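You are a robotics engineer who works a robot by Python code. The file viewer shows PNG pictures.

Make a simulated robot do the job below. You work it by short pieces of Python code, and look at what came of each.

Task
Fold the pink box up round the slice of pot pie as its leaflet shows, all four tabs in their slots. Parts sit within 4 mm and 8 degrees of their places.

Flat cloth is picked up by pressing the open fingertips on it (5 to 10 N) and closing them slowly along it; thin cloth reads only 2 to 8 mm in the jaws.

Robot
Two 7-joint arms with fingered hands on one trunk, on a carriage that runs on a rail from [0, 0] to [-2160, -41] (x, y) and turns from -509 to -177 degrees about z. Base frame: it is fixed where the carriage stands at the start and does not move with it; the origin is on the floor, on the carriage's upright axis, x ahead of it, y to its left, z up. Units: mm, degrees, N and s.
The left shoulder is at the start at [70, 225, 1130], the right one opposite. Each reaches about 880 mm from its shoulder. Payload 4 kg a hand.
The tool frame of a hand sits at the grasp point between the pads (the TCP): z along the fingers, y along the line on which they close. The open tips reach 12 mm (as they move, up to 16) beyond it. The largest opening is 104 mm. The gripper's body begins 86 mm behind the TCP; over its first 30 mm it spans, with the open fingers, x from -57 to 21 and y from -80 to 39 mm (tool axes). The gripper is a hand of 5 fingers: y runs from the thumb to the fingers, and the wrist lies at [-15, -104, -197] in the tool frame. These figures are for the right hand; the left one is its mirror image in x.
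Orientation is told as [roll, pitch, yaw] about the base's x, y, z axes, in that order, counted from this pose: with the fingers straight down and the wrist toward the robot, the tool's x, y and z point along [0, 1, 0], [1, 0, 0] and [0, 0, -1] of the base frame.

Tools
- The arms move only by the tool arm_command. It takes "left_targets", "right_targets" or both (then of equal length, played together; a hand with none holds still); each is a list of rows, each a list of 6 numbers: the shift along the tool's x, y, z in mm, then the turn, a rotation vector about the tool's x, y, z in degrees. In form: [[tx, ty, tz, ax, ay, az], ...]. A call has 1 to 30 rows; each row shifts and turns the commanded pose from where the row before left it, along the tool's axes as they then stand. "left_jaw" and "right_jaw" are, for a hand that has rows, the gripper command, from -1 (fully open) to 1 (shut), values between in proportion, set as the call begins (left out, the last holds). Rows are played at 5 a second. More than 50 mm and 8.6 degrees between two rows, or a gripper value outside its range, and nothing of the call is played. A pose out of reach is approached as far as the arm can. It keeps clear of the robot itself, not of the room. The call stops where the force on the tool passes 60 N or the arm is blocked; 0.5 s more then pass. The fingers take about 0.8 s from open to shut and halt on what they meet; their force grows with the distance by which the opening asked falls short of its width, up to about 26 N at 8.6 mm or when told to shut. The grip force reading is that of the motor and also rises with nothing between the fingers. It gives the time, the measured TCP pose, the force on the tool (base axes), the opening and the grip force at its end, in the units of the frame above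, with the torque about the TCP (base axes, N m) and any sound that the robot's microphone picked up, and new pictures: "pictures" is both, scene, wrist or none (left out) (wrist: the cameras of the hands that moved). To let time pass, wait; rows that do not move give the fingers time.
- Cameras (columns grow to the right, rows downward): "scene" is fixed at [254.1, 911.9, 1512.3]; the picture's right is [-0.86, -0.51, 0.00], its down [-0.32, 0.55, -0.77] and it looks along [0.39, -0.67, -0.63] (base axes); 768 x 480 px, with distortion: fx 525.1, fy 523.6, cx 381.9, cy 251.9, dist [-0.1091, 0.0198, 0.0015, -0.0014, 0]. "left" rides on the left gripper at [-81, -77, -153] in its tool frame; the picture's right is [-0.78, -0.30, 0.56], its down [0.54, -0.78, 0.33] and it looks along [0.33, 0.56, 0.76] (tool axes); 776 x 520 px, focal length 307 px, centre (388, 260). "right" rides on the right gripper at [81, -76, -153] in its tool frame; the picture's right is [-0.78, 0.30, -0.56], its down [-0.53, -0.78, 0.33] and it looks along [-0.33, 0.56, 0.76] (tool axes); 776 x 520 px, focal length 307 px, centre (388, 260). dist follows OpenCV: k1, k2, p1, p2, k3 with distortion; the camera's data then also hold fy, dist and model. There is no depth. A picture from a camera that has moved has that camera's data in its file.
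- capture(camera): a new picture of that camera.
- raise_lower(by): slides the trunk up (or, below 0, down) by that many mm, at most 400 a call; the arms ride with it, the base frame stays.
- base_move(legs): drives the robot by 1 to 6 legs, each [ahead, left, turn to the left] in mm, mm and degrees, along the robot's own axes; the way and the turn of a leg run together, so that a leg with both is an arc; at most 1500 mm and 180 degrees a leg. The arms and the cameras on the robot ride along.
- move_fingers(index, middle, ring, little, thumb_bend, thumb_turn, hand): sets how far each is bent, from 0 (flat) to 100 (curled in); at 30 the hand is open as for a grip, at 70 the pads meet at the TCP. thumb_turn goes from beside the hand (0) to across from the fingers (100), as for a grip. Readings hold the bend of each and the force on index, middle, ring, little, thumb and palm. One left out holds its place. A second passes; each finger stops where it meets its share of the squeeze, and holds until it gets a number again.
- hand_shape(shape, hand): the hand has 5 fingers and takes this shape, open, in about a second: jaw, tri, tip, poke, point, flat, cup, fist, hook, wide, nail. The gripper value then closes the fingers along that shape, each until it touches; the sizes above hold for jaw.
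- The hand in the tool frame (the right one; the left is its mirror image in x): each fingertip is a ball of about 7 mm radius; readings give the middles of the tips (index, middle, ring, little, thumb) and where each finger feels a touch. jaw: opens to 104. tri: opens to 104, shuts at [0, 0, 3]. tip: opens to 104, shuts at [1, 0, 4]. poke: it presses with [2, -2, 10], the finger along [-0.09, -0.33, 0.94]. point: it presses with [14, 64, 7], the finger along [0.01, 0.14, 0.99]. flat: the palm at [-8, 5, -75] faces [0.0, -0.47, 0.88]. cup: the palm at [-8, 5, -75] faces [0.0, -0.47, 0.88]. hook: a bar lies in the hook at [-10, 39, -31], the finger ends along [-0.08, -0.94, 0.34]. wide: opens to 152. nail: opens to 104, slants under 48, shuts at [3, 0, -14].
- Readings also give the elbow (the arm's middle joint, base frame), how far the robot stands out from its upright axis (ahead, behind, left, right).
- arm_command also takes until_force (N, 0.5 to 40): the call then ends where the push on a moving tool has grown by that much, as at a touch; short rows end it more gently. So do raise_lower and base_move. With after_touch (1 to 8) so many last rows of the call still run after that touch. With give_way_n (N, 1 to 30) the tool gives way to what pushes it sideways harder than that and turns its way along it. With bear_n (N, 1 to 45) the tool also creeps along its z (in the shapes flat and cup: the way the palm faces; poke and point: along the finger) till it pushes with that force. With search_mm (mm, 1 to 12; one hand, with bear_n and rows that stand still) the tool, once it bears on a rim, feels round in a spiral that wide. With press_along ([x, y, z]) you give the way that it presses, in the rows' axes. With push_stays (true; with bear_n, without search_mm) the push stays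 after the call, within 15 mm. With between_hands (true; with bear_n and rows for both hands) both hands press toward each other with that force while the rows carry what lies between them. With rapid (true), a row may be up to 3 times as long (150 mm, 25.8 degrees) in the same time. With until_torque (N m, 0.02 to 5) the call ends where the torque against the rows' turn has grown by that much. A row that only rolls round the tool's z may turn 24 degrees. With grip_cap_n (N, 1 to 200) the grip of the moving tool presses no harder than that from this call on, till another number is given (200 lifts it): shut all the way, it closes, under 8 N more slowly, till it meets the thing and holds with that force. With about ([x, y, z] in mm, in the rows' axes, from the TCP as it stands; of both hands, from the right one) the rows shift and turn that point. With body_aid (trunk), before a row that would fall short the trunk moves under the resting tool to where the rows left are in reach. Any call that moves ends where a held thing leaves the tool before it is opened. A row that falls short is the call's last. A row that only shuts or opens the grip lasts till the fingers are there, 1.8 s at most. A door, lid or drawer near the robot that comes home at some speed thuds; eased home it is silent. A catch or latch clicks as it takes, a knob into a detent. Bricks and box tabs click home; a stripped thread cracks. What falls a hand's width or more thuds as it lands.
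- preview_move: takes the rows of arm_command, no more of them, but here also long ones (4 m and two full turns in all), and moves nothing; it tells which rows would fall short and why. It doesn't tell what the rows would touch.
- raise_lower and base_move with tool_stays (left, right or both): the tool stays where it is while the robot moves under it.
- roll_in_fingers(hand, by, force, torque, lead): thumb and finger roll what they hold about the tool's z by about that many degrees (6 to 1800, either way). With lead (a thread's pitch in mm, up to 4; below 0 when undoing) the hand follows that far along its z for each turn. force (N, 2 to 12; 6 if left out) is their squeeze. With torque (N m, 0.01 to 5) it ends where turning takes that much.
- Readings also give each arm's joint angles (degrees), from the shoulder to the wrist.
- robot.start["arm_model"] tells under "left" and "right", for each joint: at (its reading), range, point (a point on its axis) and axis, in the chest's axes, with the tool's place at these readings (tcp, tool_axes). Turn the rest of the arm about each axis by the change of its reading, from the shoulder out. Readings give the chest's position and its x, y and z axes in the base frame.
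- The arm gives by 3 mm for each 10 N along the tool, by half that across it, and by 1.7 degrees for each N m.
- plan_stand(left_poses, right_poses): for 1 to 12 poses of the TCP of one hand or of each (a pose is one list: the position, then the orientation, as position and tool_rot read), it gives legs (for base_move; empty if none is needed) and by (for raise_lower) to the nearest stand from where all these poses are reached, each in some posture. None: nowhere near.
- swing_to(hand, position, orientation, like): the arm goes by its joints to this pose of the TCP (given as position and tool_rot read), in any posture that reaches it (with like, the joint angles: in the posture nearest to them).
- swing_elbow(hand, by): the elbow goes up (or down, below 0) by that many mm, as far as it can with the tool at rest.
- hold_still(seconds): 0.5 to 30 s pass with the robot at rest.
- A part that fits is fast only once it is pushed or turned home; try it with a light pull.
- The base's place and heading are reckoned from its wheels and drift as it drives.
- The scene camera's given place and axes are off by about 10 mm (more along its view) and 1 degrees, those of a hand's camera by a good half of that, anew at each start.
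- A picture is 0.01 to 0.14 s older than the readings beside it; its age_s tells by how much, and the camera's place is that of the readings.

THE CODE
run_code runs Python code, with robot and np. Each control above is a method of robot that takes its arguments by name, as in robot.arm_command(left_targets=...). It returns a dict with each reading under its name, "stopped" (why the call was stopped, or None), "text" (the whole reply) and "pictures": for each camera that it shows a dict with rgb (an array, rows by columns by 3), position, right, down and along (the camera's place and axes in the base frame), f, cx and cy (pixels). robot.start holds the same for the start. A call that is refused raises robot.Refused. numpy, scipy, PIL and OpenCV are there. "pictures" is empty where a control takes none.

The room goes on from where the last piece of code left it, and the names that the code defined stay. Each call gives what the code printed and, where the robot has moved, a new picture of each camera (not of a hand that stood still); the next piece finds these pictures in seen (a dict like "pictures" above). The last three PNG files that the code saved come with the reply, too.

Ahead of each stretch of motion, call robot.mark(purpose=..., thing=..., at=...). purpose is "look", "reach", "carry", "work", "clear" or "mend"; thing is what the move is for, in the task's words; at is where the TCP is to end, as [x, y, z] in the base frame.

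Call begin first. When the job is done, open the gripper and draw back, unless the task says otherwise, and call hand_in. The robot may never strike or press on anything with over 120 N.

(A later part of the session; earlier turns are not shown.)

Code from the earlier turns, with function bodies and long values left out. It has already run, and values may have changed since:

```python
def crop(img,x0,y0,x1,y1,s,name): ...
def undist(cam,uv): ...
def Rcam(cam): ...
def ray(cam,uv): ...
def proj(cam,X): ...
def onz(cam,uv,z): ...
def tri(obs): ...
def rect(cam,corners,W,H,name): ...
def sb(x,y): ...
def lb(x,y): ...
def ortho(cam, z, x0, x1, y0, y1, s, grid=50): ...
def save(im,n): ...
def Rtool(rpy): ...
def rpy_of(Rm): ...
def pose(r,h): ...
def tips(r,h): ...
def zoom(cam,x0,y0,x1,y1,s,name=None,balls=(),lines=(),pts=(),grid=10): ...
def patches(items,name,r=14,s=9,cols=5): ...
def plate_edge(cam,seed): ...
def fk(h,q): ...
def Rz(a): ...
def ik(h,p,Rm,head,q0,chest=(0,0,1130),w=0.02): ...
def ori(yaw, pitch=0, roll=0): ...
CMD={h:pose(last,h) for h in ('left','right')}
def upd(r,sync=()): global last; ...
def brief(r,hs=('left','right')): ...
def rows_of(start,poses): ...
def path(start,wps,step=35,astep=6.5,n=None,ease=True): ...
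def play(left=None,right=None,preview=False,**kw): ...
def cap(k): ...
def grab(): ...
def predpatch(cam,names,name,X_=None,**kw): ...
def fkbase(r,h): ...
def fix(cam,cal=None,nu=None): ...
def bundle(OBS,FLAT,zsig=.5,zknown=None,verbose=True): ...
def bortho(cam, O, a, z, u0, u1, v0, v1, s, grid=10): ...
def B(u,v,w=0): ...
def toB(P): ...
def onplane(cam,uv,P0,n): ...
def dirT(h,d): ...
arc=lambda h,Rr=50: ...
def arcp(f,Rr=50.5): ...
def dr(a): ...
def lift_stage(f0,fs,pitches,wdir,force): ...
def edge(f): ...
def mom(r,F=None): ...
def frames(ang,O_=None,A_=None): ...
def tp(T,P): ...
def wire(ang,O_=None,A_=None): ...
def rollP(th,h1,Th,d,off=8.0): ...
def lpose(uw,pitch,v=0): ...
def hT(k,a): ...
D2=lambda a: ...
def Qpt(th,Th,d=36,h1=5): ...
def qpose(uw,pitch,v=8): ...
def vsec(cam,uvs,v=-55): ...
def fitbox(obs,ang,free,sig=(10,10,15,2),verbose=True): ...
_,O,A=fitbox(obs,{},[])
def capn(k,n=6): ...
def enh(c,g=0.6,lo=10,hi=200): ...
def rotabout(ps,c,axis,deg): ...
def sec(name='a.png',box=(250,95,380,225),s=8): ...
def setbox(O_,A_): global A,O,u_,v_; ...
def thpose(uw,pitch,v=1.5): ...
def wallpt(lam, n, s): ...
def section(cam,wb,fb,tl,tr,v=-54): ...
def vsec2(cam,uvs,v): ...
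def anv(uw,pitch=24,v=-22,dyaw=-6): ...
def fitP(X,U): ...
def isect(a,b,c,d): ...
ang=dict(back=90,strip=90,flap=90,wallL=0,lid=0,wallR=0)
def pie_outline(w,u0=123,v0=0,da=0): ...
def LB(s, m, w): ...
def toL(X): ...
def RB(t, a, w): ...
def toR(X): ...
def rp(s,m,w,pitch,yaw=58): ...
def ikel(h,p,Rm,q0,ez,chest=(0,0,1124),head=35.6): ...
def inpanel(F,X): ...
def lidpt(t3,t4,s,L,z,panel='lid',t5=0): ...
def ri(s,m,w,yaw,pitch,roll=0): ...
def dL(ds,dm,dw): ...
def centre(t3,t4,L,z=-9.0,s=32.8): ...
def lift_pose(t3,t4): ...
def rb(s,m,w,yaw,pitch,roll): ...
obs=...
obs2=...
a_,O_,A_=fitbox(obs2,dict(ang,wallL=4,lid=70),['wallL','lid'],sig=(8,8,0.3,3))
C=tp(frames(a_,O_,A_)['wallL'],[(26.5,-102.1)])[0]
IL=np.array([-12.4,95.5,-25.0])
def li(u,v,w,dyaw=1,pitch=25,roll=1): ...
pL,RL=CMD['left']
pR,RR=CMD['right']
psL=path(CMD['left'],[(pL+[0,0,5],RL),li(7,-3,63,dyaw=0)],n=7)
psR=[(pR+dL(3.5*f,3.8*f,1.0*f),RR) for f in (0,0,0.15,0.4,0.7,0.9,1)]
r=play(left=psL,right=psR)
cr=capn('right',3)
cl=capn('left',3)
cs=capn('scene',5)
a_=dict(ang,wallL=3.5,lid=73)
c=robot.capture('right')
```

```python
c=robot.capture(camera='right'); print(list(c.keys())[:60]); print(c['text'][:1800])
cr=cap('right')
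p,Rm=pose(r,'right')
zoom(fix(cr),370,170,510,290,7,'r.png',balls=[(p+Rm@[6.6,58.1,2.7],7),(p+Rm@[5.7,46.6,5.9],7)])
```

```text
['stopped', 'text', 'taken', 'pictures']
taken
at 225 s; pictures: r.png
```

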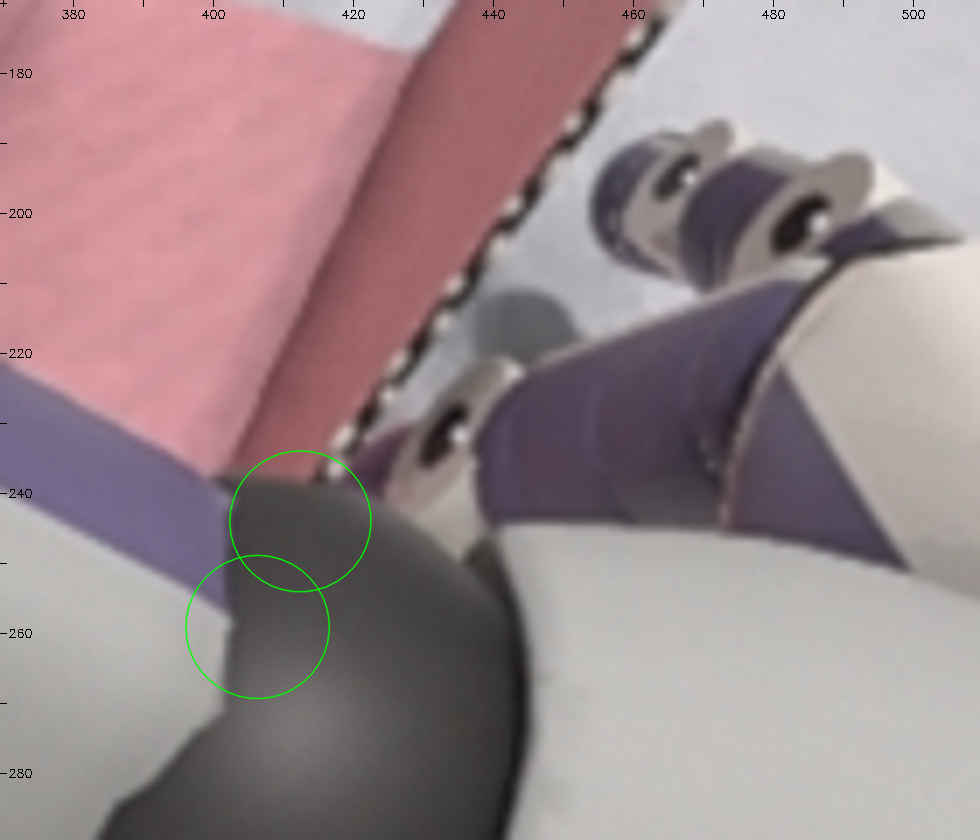

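```python
r=upd(robot.move_fingers(index=27,hand='right'))
brief(r,['right']); print(r['right_bend'],r['right_fingertips']); print([toL(t).round(1).tolist() for t in tips(r,'right')])
cr=capn('right',3); cl=capn('left',3); cs=capn('scene',5)
a_=dict(ang,wallL=3.5,lid=73)
zoom(cs,340,200,460,360,6,'s.png')
zoom(fix(cl),320,0,540,260,4,'l.png',balls=[(t,7) for t in tips(r,'right')[:1]])
zoom(fix(cr),330,0,600,290,3.4,'r.png',balls=[(t,7) for t in tips(r,'right')[:1]])
```

```text
t 226.8 stopped: None
right [497.7, 285.5, 865.0] [24.9, -8.0, -8.0] F [0.5, 0.5, -0.7] w 146.3 ff [0.1, 0.0, 0.0, 0.1, 0.1, 0.0] q [83.4, 25.0, -103.0, 111.4, -149.8, 94.2, -37.6]
  | left_mean force: [-0.04, -0.14, -0.06]
  | right_mean force: [0.14, -0.49, -0.33]
[34.0, 0.0, 1.0, 0.0, 23.0, 3.0] [[5.6, 51.4, 4.6], [-11.0, 106.2, -19.8], [-33.5, 96.9, -23.6], [-53.8, 77.3, -38.4], [108.8, -35.9, -84.3]]
[[29.5, -54.9, 9.6], [82.2, -79.2, 32.2], [74.2, -101.4, 24.9], [54.6, -126.4, 27.0], [-75.3, -0.8, 120.3]]
at 227 s; pictures: scene, s.png, l.png, r.png
```

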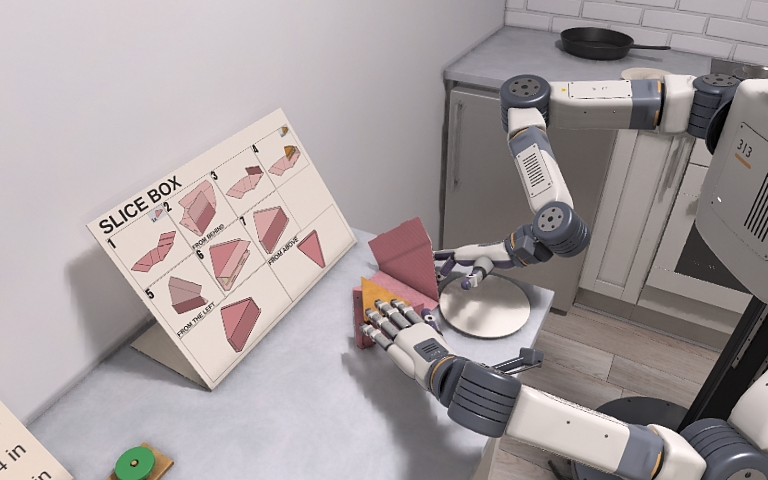

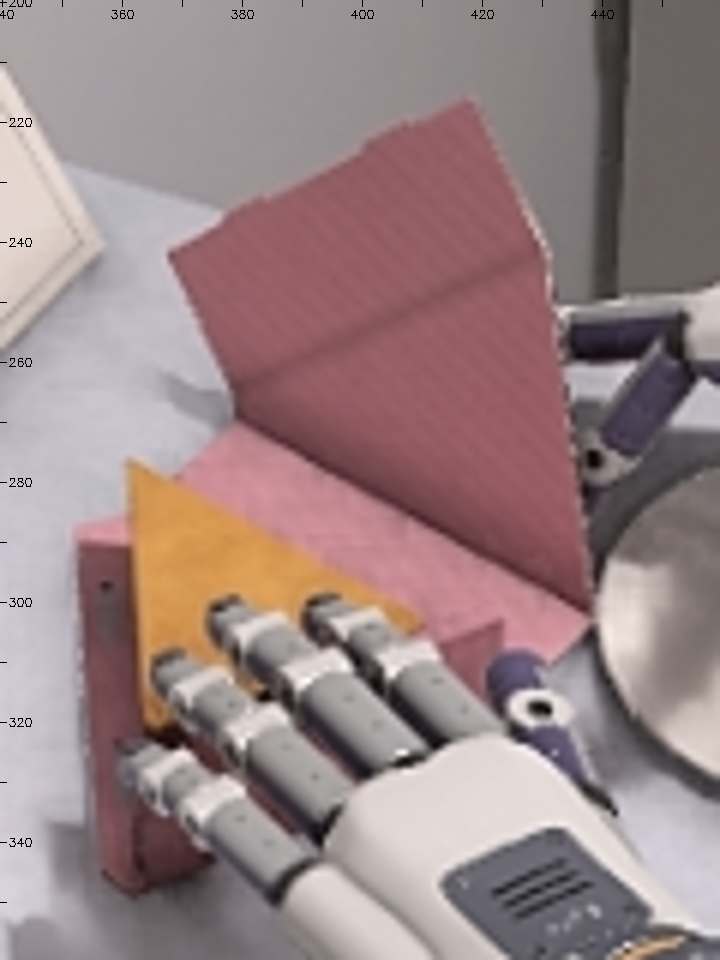

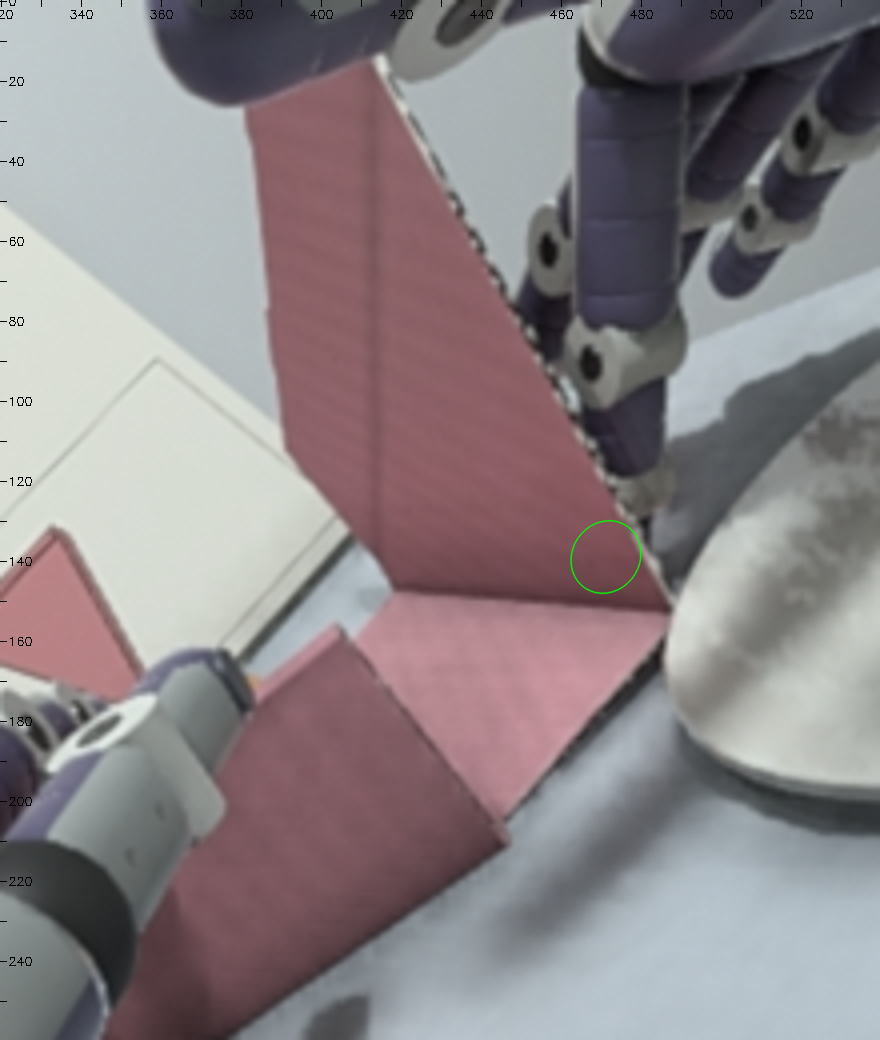

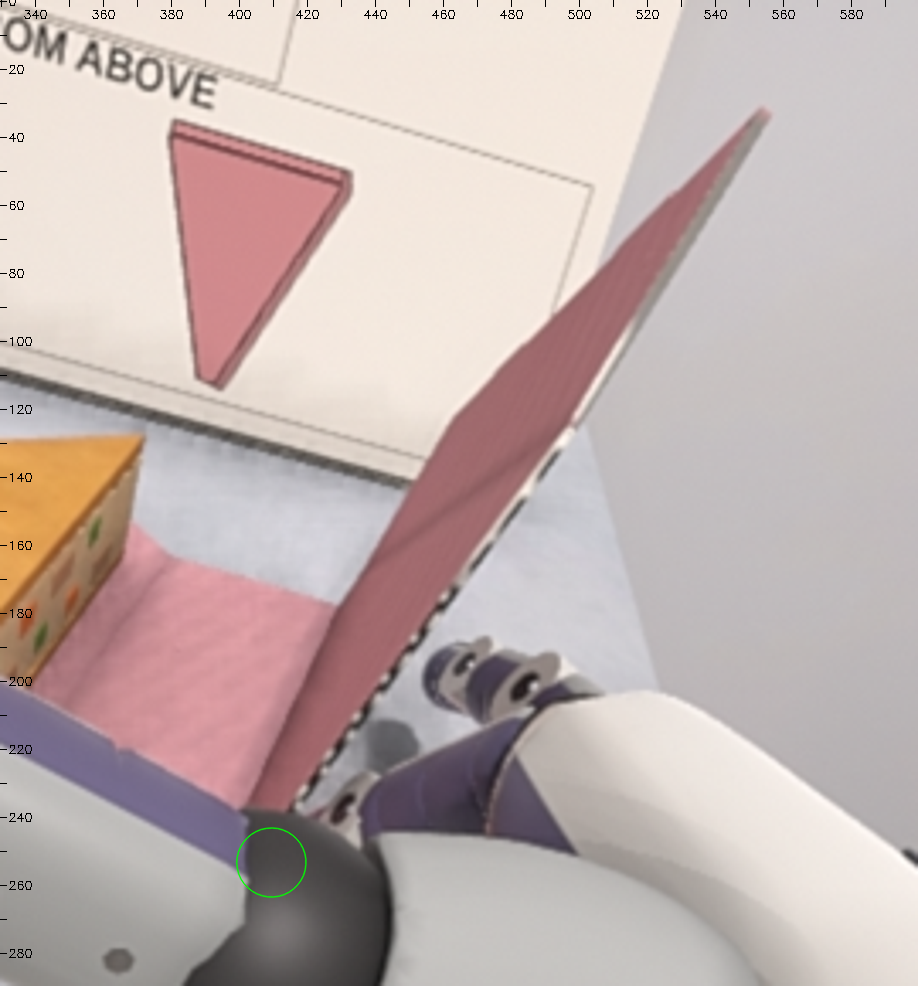

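```python
obs=[(cr,(379,163),'floor',(137.5,-5.5)),(cr,(428.5,178),'wallL',(155.5,-51.6)),(cr,(463,122),'wallR',(207,-80.5)),
 (cl,(487.5,151.5),'wallL',(26.5,-102.1)),(cl,(447,210.5),'floor',(-1.5,-54.5,-1)),(cl,(414,15),'lid',(103,-184)),(cl,(391,112),'wallR',(207,-80.5)),(cl,(419,147.5),'wallL',(155.5,-51.6)),(cl,(405,158),'back',(-50.5,-53.5,-1.8)),
 (cs,(438.3,303),'wallL',(26.5,-102.1)),(cs,(379.3,270),'wallL',(155.5,-51.6)),(cs,(418,216),'wallR',(147.3,-205.5)),(cs,(367.7,242.3),'wallR',(207,-80.5)),(cs,(352.3,287.3),'floor',(141,12.5)),(cs,(356.8,346),'floor',(11.5,63.5))]
a_,O_,A_=fitbox(obs,dict(ang,wallL=4,lid=72),['wallL','lid','back'],sig=(8,8,0.3,3))
setbox(np.r_[O_[:2],860.8],A_)
C=tp(frames(a_)['wallL'],[(26.5,-102.1)])[0]; print(C, np.hypot(*(C[:2]-[448.5,265])))
IP=np.array([14.0,63.0,0.0])
def rpt(s,m,w,yaw=-8,pitch=0,roll=24):
    Rm=ori(yaw,pitch,roll); return (LB(s,m,w)-Rm@IP,Rm)
P=rpt(42,-78,38,pitch=0)
robot.mark(purpose='mend',thing='pink box (change to a finger shape that does not curl)',at=P[0].round(0).tolist())
pR,RR=CMD['right']
r=play(right=path(CMD['right'],[(pR+dL(1,-9,6),RR),P],step=11))
r=upd(robot.hand_shape(shape='point',hand='right'))
brief(r,['right']); print(r['right_bend'],r['right_fingertips']); print([toL(t).round(1).tolist() for t in tips(r,'right')])
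```

```text
{'back': 89.6, 'strip': 90.0, 'flap': 90.0, 'wallL': 4.3, 'lid': 70.9, 'wallR': 0.0} [549.7 399.6 861. ] -31.44 res [[0.3, -0.4], [0.5, -0.2], [0.8, -0.6], [3.2, 0.8], [0.8, 0.2], [0.0, 0.2], [-0.8, 0.7], [-1.3, 1.1], [-0.5, 0.1], [1.1, -0.4], [-0.0, 0.5], [0.4, -1.1], [-0.6, -0.4], [-0.3, 0.6], [1.2, -0.6]]
[519.06492436 298.838627   864.47030739] 78.25893704489397
t 230.0 stopped: None
right [489.7, 256.8, 893.6] [24.2, -0.3, -7.8] F [-0.3, 0.0, -1.3] w 0.0 ff [0.0, 0.0, 0.0, 0.1, 0.0, 0.0] q [85.8, 31.9, -97.9, 117.7, -140.2, 92.8, -40.1]
[26.0, 97.0, 98.0, 96.0, 99.0, 61.0] [[14.3, 62.8, 1.3], [-9.9, -6.9, -52.1], [-25.1, -10.8, -58.5], [-37.7, -10.2, -60.5], [19.8, 34.0, -27.2]]
[[40.6, -79.8, 37.8], [-27.5, -126.4, 76.2], [-30.8, -143.1, 75.8], [-29.7, -155.4, 72.5], [11.9, -87.6, 65.9]]
at 230 s; pictures: scene, right
```

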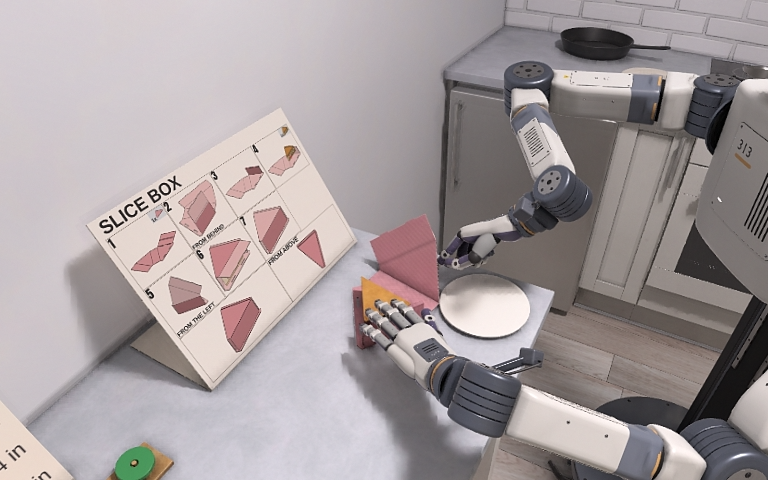

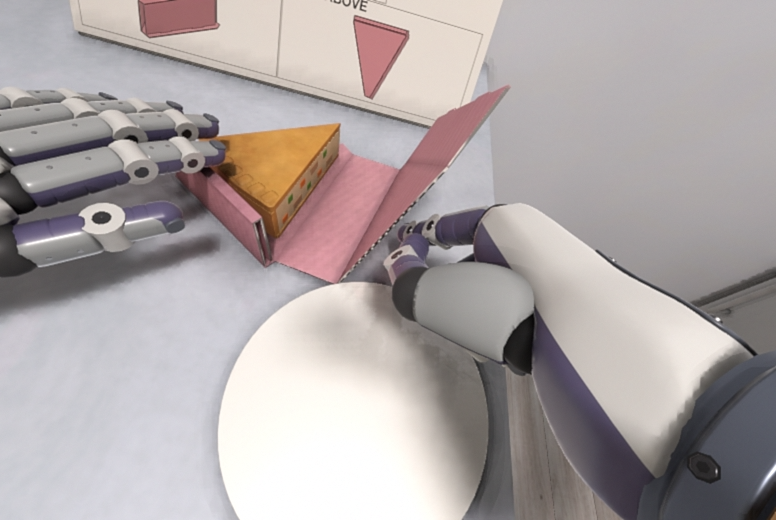

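```python
IP=np.array(r['right_fingertips'][0])
WP=[(33,-73,20),(32,-66,10.5),(33,-59,9),(36,-51,9)]
psR=path(CMD['right'],[rpt(*w) for w in WP],step=5)
robot.mark(purpose='mend',thing='pink box (slide it clear of the plate)',at=psR[-1][0].round(0).tolist())
print(len(psR))
r=play(right=psR)
brief(r); print(r['right_bend'],r['right_fingertips'][0]); print([toL(t).round(1).tolist() for t in tips(r,'right')])
cr=capn('right',3); cl=capn('left',3); cs=capn('scene',5)
a_=dict(ang,wallL=4,lid=72)
zoom(fix(cl),320,0,540,260,4,'l.png',lines=wire(a_),balls=[(t,7) for t in tips(r,'right')[:1]])
zoom(fix(cr),220,80,560,340,3.4,'r.png',lines=wire(a_),balls=[(t,7) for t in tips(r,'right')[:1]])
```

```text
11
t 232.7 stopped: None
left [496.8, 440.5, 860.4] [1.0, -25.1, -30.7] F [-0.8, -0.1, -0.1] w 38.8 ff [0.0, 0.0, 0.0, 0.1, 0.0, 0.0] q [42.2, 16.9, -22.2, 75.1, 74.8, -67.0, -51.0]
right [487.8, 283.2, 866.3] [24.2, -0.3, -7.8] F [0.1, 0.3, -1.1] w 0.0 ff [0.0, 0.0, 0.0, 0.1, 0.1, 0.1] q [83.2, 27.4, -99.3, 111.9, -142.8, 90.8, -39.3]
  | right joints allow a turn about the tool's z of: [290.0, -40.0]
[29.0, 100.0, 100.0, 100.0, 98.0, 87.0] [13.0, 58.8, 3.5]
[[30.1, -54.5, 7.9], [-33.8, -103.5, 53.1], [-37.0, -119.1, 53.2], [-35.4, -131.9, 51.3], [2.5, -63.2, 37.2]]
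at 233 s; pictures: scene, right, l.png, r.png
```

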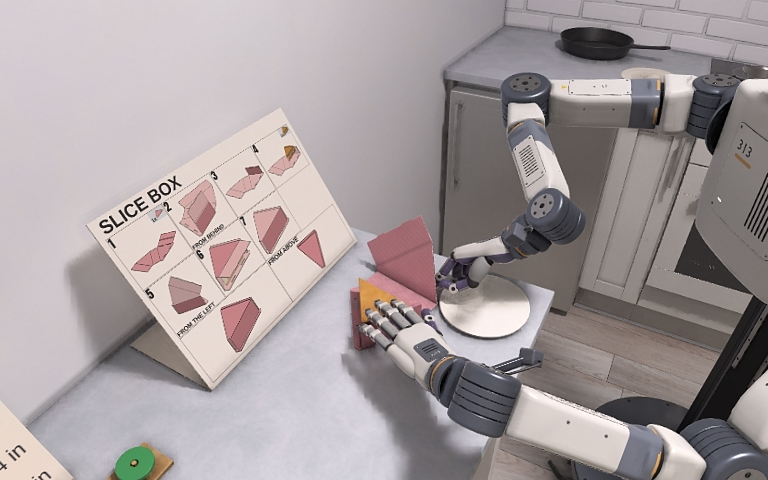

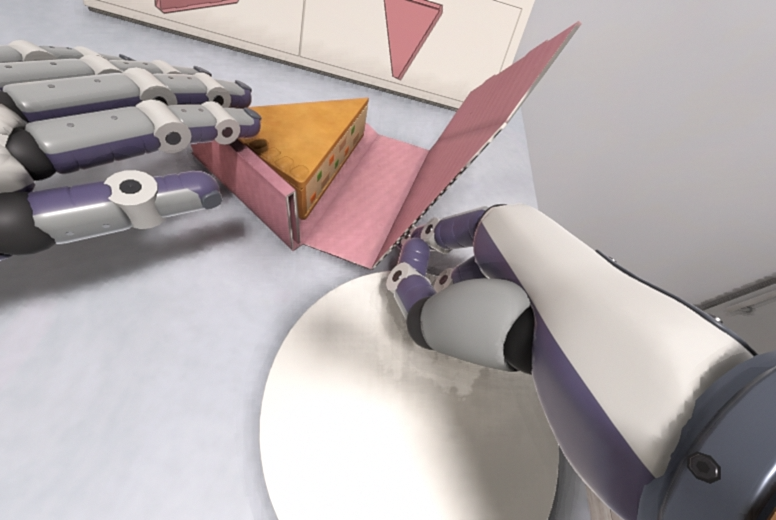

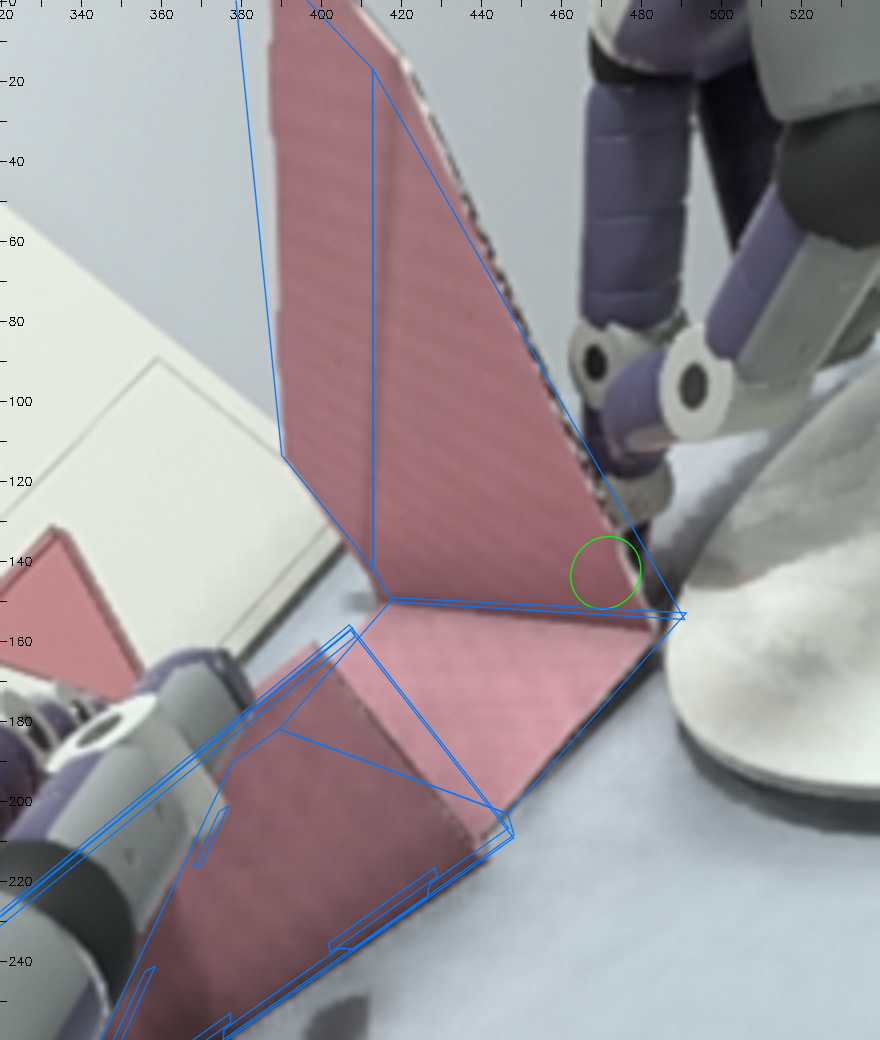

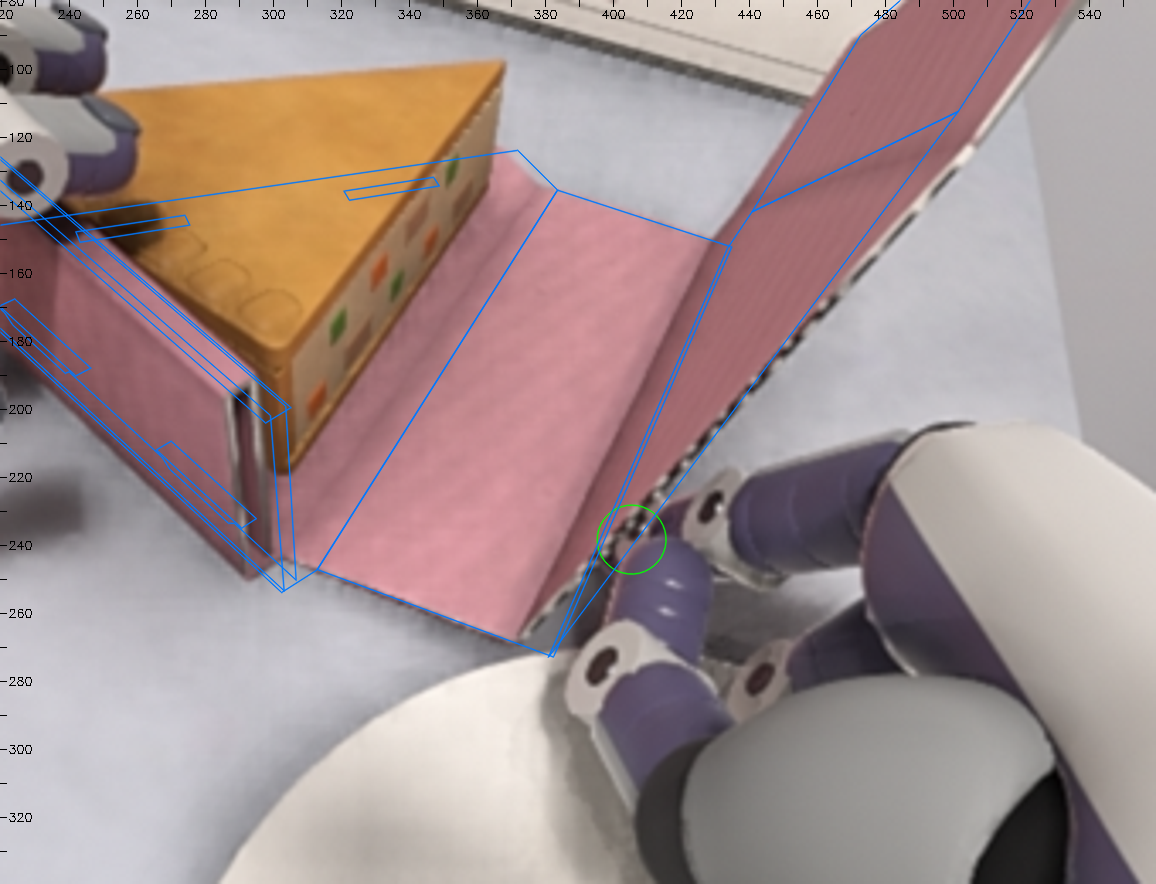

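```python
obs=[(cr,(378.5,135),'floor',(137.5,-5.5)),(cr,(428.5,150.5),'wallL',(155.5,-51.6)),(cr,(371.5,268),'wallL',(26.5,-102.1)),(cr,(292.5,250),'floor',(-1.5,-54.5,-1)),(cr,(285.5,195),'back',(-50.5,-53.5,-1.8)),(cr,(579,22),'wallR',(147.3,-205.5)),
 (cl,(483,157),'wallL',(26.5,-102.1)),(cl,(441,215),'floor',(-1.5,-54.5,-1)),(cl,(419.5,15),'lid',(103,-184)),(cl,(390.5,113),'wallR',(207,-80.5)),(cl,(414,150),'wallL',(155.5,-51.6)),(cl,(398.5,162.5),'back',(-50.5,-53.5,-1.8))]
a_,O_,A_=fitbox(obs,dict(ang,wallL=3,lid=70),['wallL','lid','back'],sig=(10,10,0.3,3))
setbox(np.r_[O_[:2],860.8],A_)
C=tp(frames(a_)['wallL'],[(26.5,-102.1)])[0]; print(C, np.hypot(*(C[:2]-[448.5,265])))
print(toL(tips(r,'right')[0]).round(1),[toB(t).round(1).tolist() for t in tips(r,'left')])
zoom(fix(cs),340,200,460,360,6,'s.png',lines=wire(a_))
```

```text
{'back': 90.5, 'strip': 90.0, 'flap': 90.0, 'wallL': 3.4, 'lid': 66.7, 'wallR': 0.0} [551.4 404.9 861.3] -31.58 res [[0.0, -2.4], [1.0, -0.7], [3.1, 1.0], [-0.5, 0.6], [-0.1, -0.5], [5.6, -1.1], [2.4, 1.1], [0.8, 0.8], [0.2, 1.3], [-0.3, 1.6], [0.6, 2.2], [-0.6, 1.0]]
[520.47883838 304.23592501 863.76473349] 81.97811284964297
[ 29.7 -60.1   7.9] [[11.6, -9.7, 63.0], [21.7, 13.4, 62.6], [13.4, 35.2, 63.5], [-14.0, 57.1, 66.2], [-32.7, -39.7, 65.5]]
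at 233 s; pictures: s.png
```

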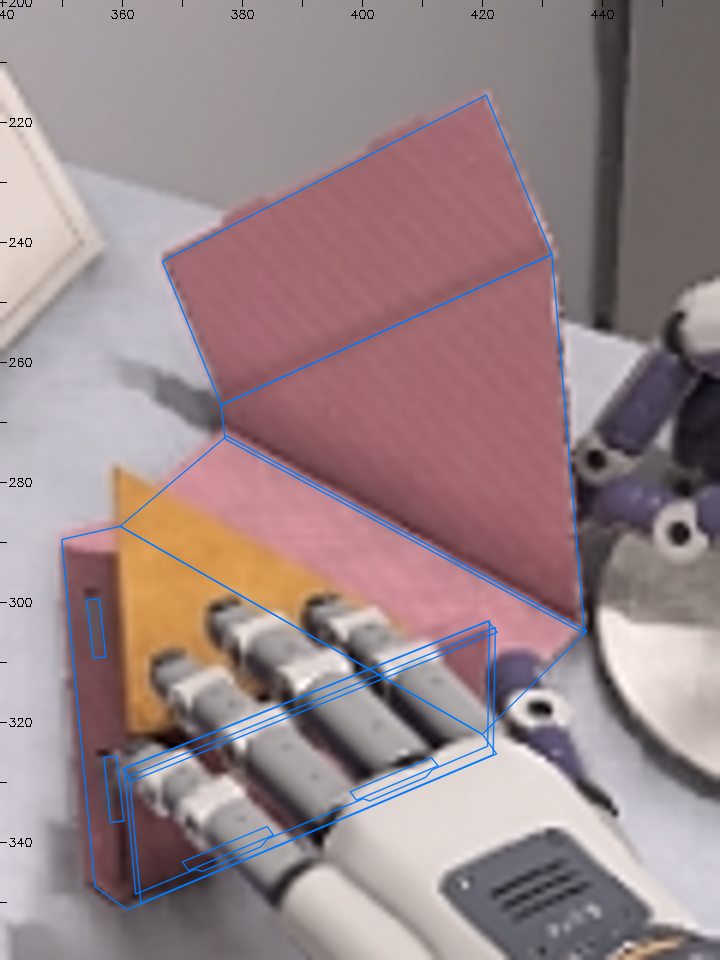

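```python
robot.mark(purpose='work',thing='pink box (hold it down by its back wall)',at=li(4.5,-5,52)[0].round(0).tolist())
r=play(left=[li(u,v,w,dyaw=1) for u,v,w in ((7.5,-7.5,62.5),(4.5,-5.5,61),(4,-5,58.5),(4,-5,56),(4,-5,54),(4,-5,52.5),(4,-5,51),(4,-5,50))],until_force=4.0)
brief(r); print([toB(t).round(1).tolist() for t in tips(r,'left')], r['left_bend'], r['left_fingertips'])
cr=capn('right',3)
zoom(fix(cr),140,40,460,300,3.4,'r.png',lines=wire(a_))
```

```text
t 235.1 stopped: stopped in row 8 (left hand): the force on the tool changed by as much as was asked; the commanded pose now lies on the row's line, as far along as the tool got
left [493.4, 448.2, 852.0] [1.0, -25.5, -30.7] F [0.1, 0.4, 2.6] w 39.3 ff [1.3, 0.1, 0.8, 0.0, 0.0, 0.0] q [41.5, 17.3, -21.5, 73.8, 75.9, -66.8, -53.3]
right [487.6, 282.8, 866.6] [24.1, -0.2, -7.7] F [0.3, -0.4, 0.7] w 0.0 ff [0.0, 0.1, 0.0, 0.0, 0.0, 0.1] q [83.2, 27.4, -99.3, 111.9, -142.8, 90.7, -39.3]
  | left_touch: [[-12.3, 94.9, -21.3], -, [32.9, 96.3, -19.4], -, -]
  | left joints allow a turn about the tool's z of: [80.0, -140.0]
  | stopped in row 8 (left hand): the force on the tool changed by as much as was asked; the commanded pose now lies on the row's line, as far along as the tool got
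[[5.5, -4.9, 56.9], [15.4, 18.3, 55.6], [5.3, 40.6, 57.5], [-21.4, 61.8, 58.1], [-40.1, -34.9, 57.3]] [0.0, 0.0, 0.0, 1.0, 32.0, 0.0] [[-12.1, 98.1, -26.2], [10.8, 106.8, -20.2], [33.4, 98.8, -25.8], [55.2, 75.3, -37.3], [-41.1, 56.7, -46.9]]
at 235 s; pictures: scene, left, r.png
```

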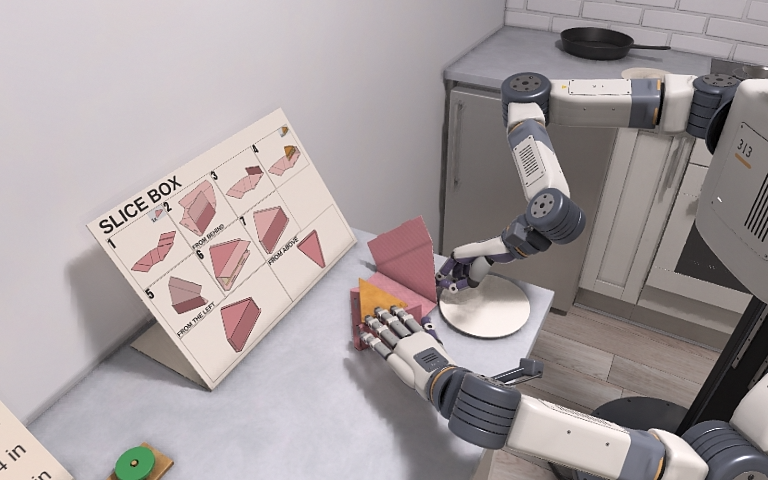

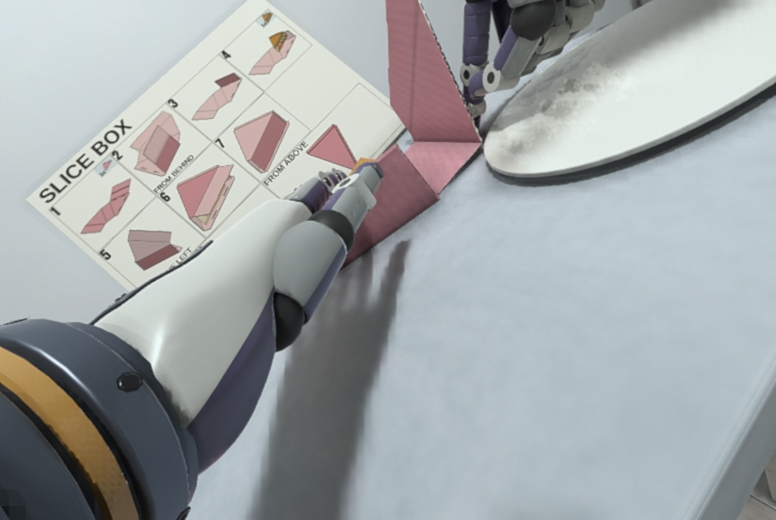

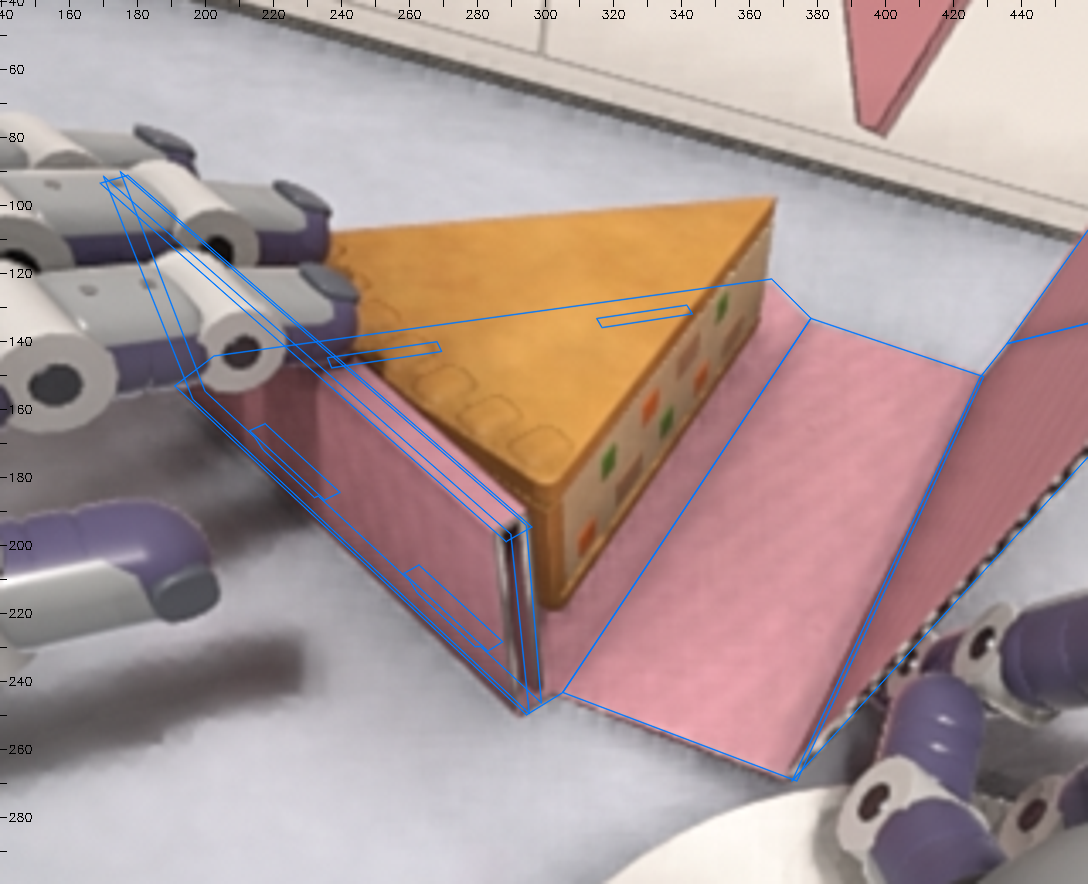

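```python
pL,RL=CMD['left']; pR,RR=CMD['right']
robot.mark(purpose='work',thing='pink box (raise the side wall)',at=(pR+dL(0,6,0)).round(0).tolist())
psR=[(pR+dL(0.2*dm,dm,0),RR) for dm in (0.5,1.5,3,4.5,5.7,6.8,7.8)]
r=play(left=[(pL+[0,0,-0.6],RL),(pL+[0,0,-1.2],RL)],right=psR,until_force=2.6)
brief(r); print(r['right_bend'],r['right_fingertips'][0]); print([toL(t).round(1).tolist() for t in tips(r,'right')][0],[toB(t).round(1).tolist() for t in tips(r,'left')])
cr=capn('right',3); cl=capn('left',3)
a_=dict(ang,wallL=3.5,lid=75)
zoom(fix(cl),320,0,540,260,4,'l.png',lines=wire(a_),balls=[(t,7) for t in tips(r,'right')[:1]])
zoom(fix(cr),220,80,560,340,3.4,'r.png',lines=wire(a_),balls=[(t,7) for t in tips(r,'right')[:1]])
```

```text
t 237.1 stopped: None
left [493.0, 449.8, 851.5] [1.0, -25.6, -30.6] F [1.3, -0.6, 3.9] w 39.3 ff [1.9, 0.7, 1.5, 0.0, 0.0, 0.1] q [41.4, 17.2, -21.4, 73.5, 76.1, -66.5, -53.8]
right [492.4, 288.5, 866.1] [24.1, -0.2, -8.0] F [-0.8, -2.2, -1.5] w 95.9 ff [2.0, 0.0, 0.0, 0.0, 0.0, 0.1] q [83.2, 26.6, -99.1, 110.2, -142.5, 90.2, -39.8]
  | left_touch: [[-12.0, 95.9, -21.2], [11.0, 97.9, -19.6], [32.8, 96.9, -20.5], -, -]
  | right_touch: [[18.0, 65.6, 2.0], -, -, -, -]
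  | left joints allow a turn about the tool's z of: [80.0, -140.0]
  | right joints allow a turn about the tool's z of: [290.0, -40.0]
[30.0, 100.0, 100.0, 100.0, 98.0, 87.0] [12.8, 63.0, -2.1]
[37.6, -56.6, 12.7] [[4.2, -3.6, 56.5], [14.1, 19.6, 55.2], [3.9, 41.9, 57.2], [-22.8, 63.1, 57.7], [-41.3, -33.7, 56.8]]
at 237 s; pictures: scene, right, l.png, r.png
```

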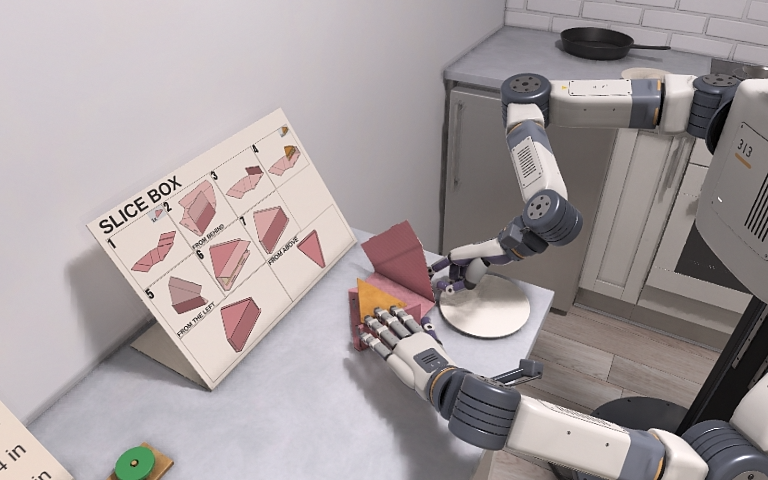

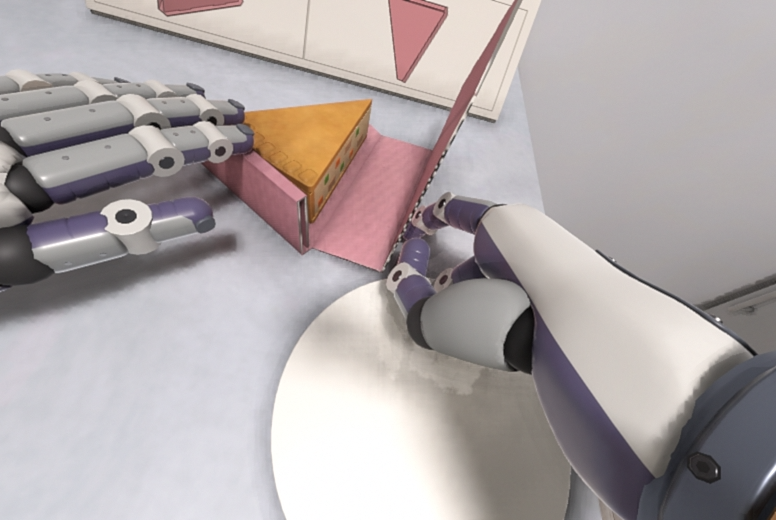

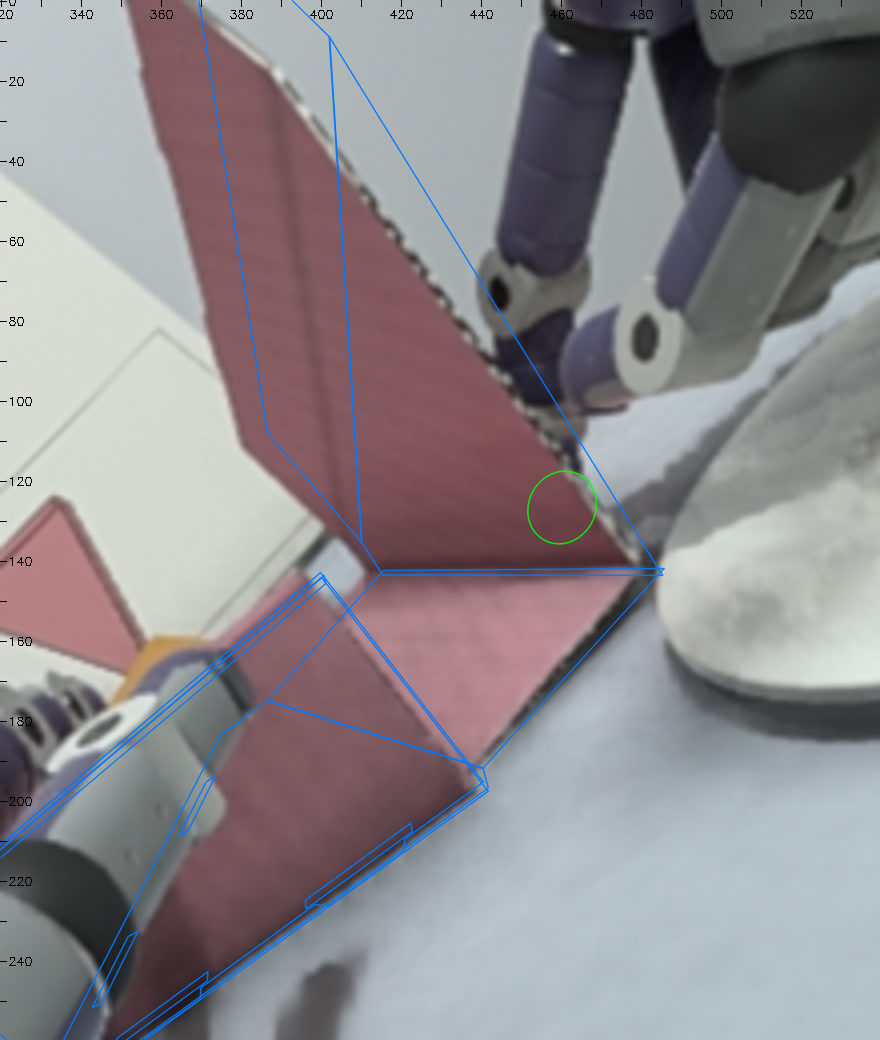

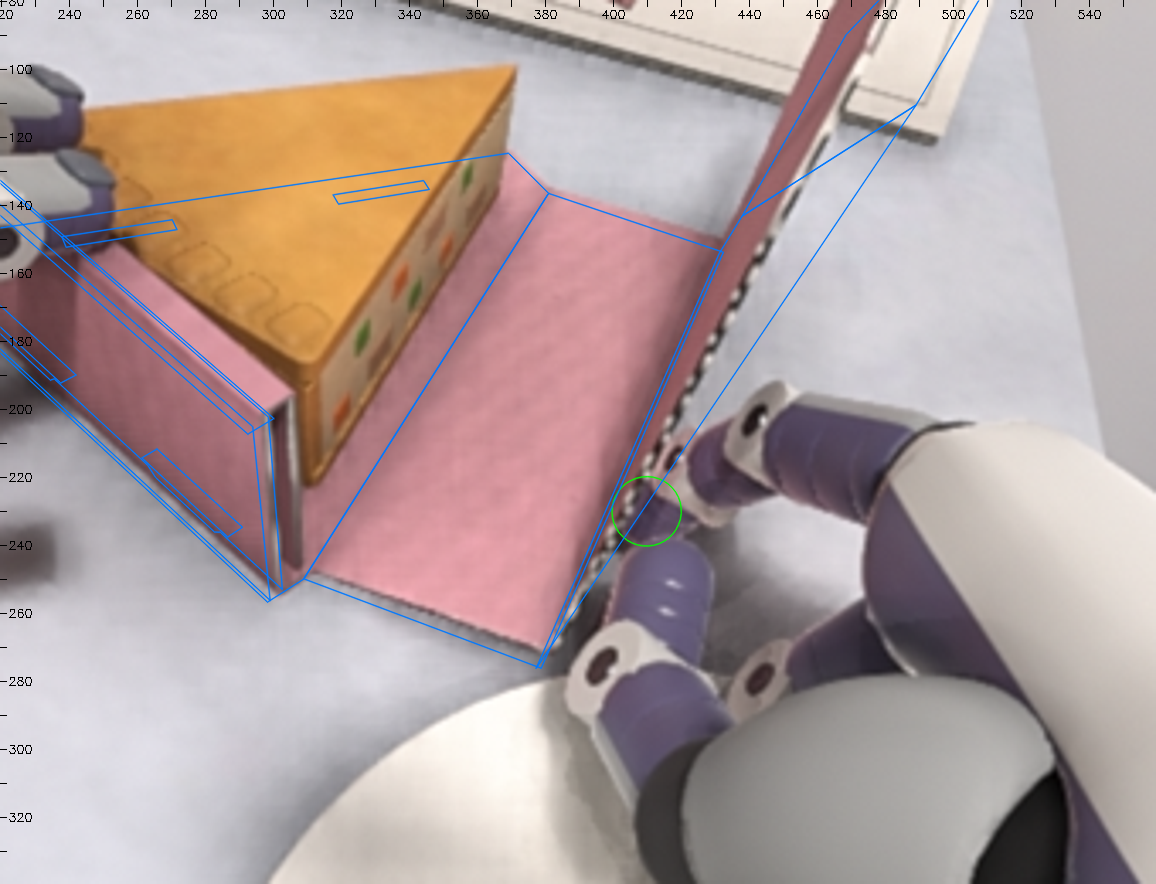

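```python
pR,RR=CMD['right']
seq=[(0.5,2),(1.1,4.2),(1.8,6.5),(2.7,9),(3.7,11.5),(4.8,14)]
psR=[(pR+dL(0,dm,dw),RR) for dm,dw in seq]
r=play(right=psR)
brief(r); print(r['right_bend'],r['right_fingertips'][0]); print([toL(t).round(1).tolist() for t in tips(r,'right')][0],[toB(t).round(1).tolist() for t in tips(r,'left')])
cr=capn('right',3); cl=capn('left',3)
a_=dict(ang,wallL=18,lid=85)
zoom(fix(cl),300,0,540,260,4,'l.png',lines=wire(a_),balls=[(t,7) for t in tips(r,'right')[:1]])
zoom(fix(cr),220,60,560,340,3.4,'r.png',lines=wire(a_),balls=[(t,7) for t in tips(r,'right')[:1]])
```

```text
t 239.1 stopped: None
left [492.9, 450.0, 851.6] [1.0, -25.6, -30.6] F [0.5, 0.2, 3.9] w 39.7 ff [2.2, 0.8, 1.5, 0.0, 0.0, 0.1] q [41.4, 17.2, -21.4, 73.5, 76.1, -66.5, -53.7]
right [491.0, 293.8, 881.4] [24.2, -0.3, -8.0] F [-0.2, -1.3, -0.1] w 0.0 ff [1.9, 0.0, 0.1, 0.0, 0.0, 0.1] q [84.5, 26.0, -98.0, 110.0, -140.9, 91.1, -40.6]
  | left_touch: [[-12.3, 95.2, -21.5], [11.3, 98.3, -20.0], [34.1, 97.0, -20.5], -, -]
  | right_touch: [[19.1, 69.3, 5.0], -, -, -, -]
  | right joints allow a turn about the tool's z of: [290.0, -160.0]
[28.0, 100.0, 100.0, 100.0, 98.0, 87.0] [14.2, 63.3, -0.3]
[35.5, -49.6, 27.0] [[4.1, -3.5, 56.6], [12.9, 19.7, 54.7], [4.5, 41.3, 58.0], [-23.0, 63.2, 57.8], [-41.5, -33.6, 56.9]]
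at 239 s; pictures: scene, right, l.png, r.png
```

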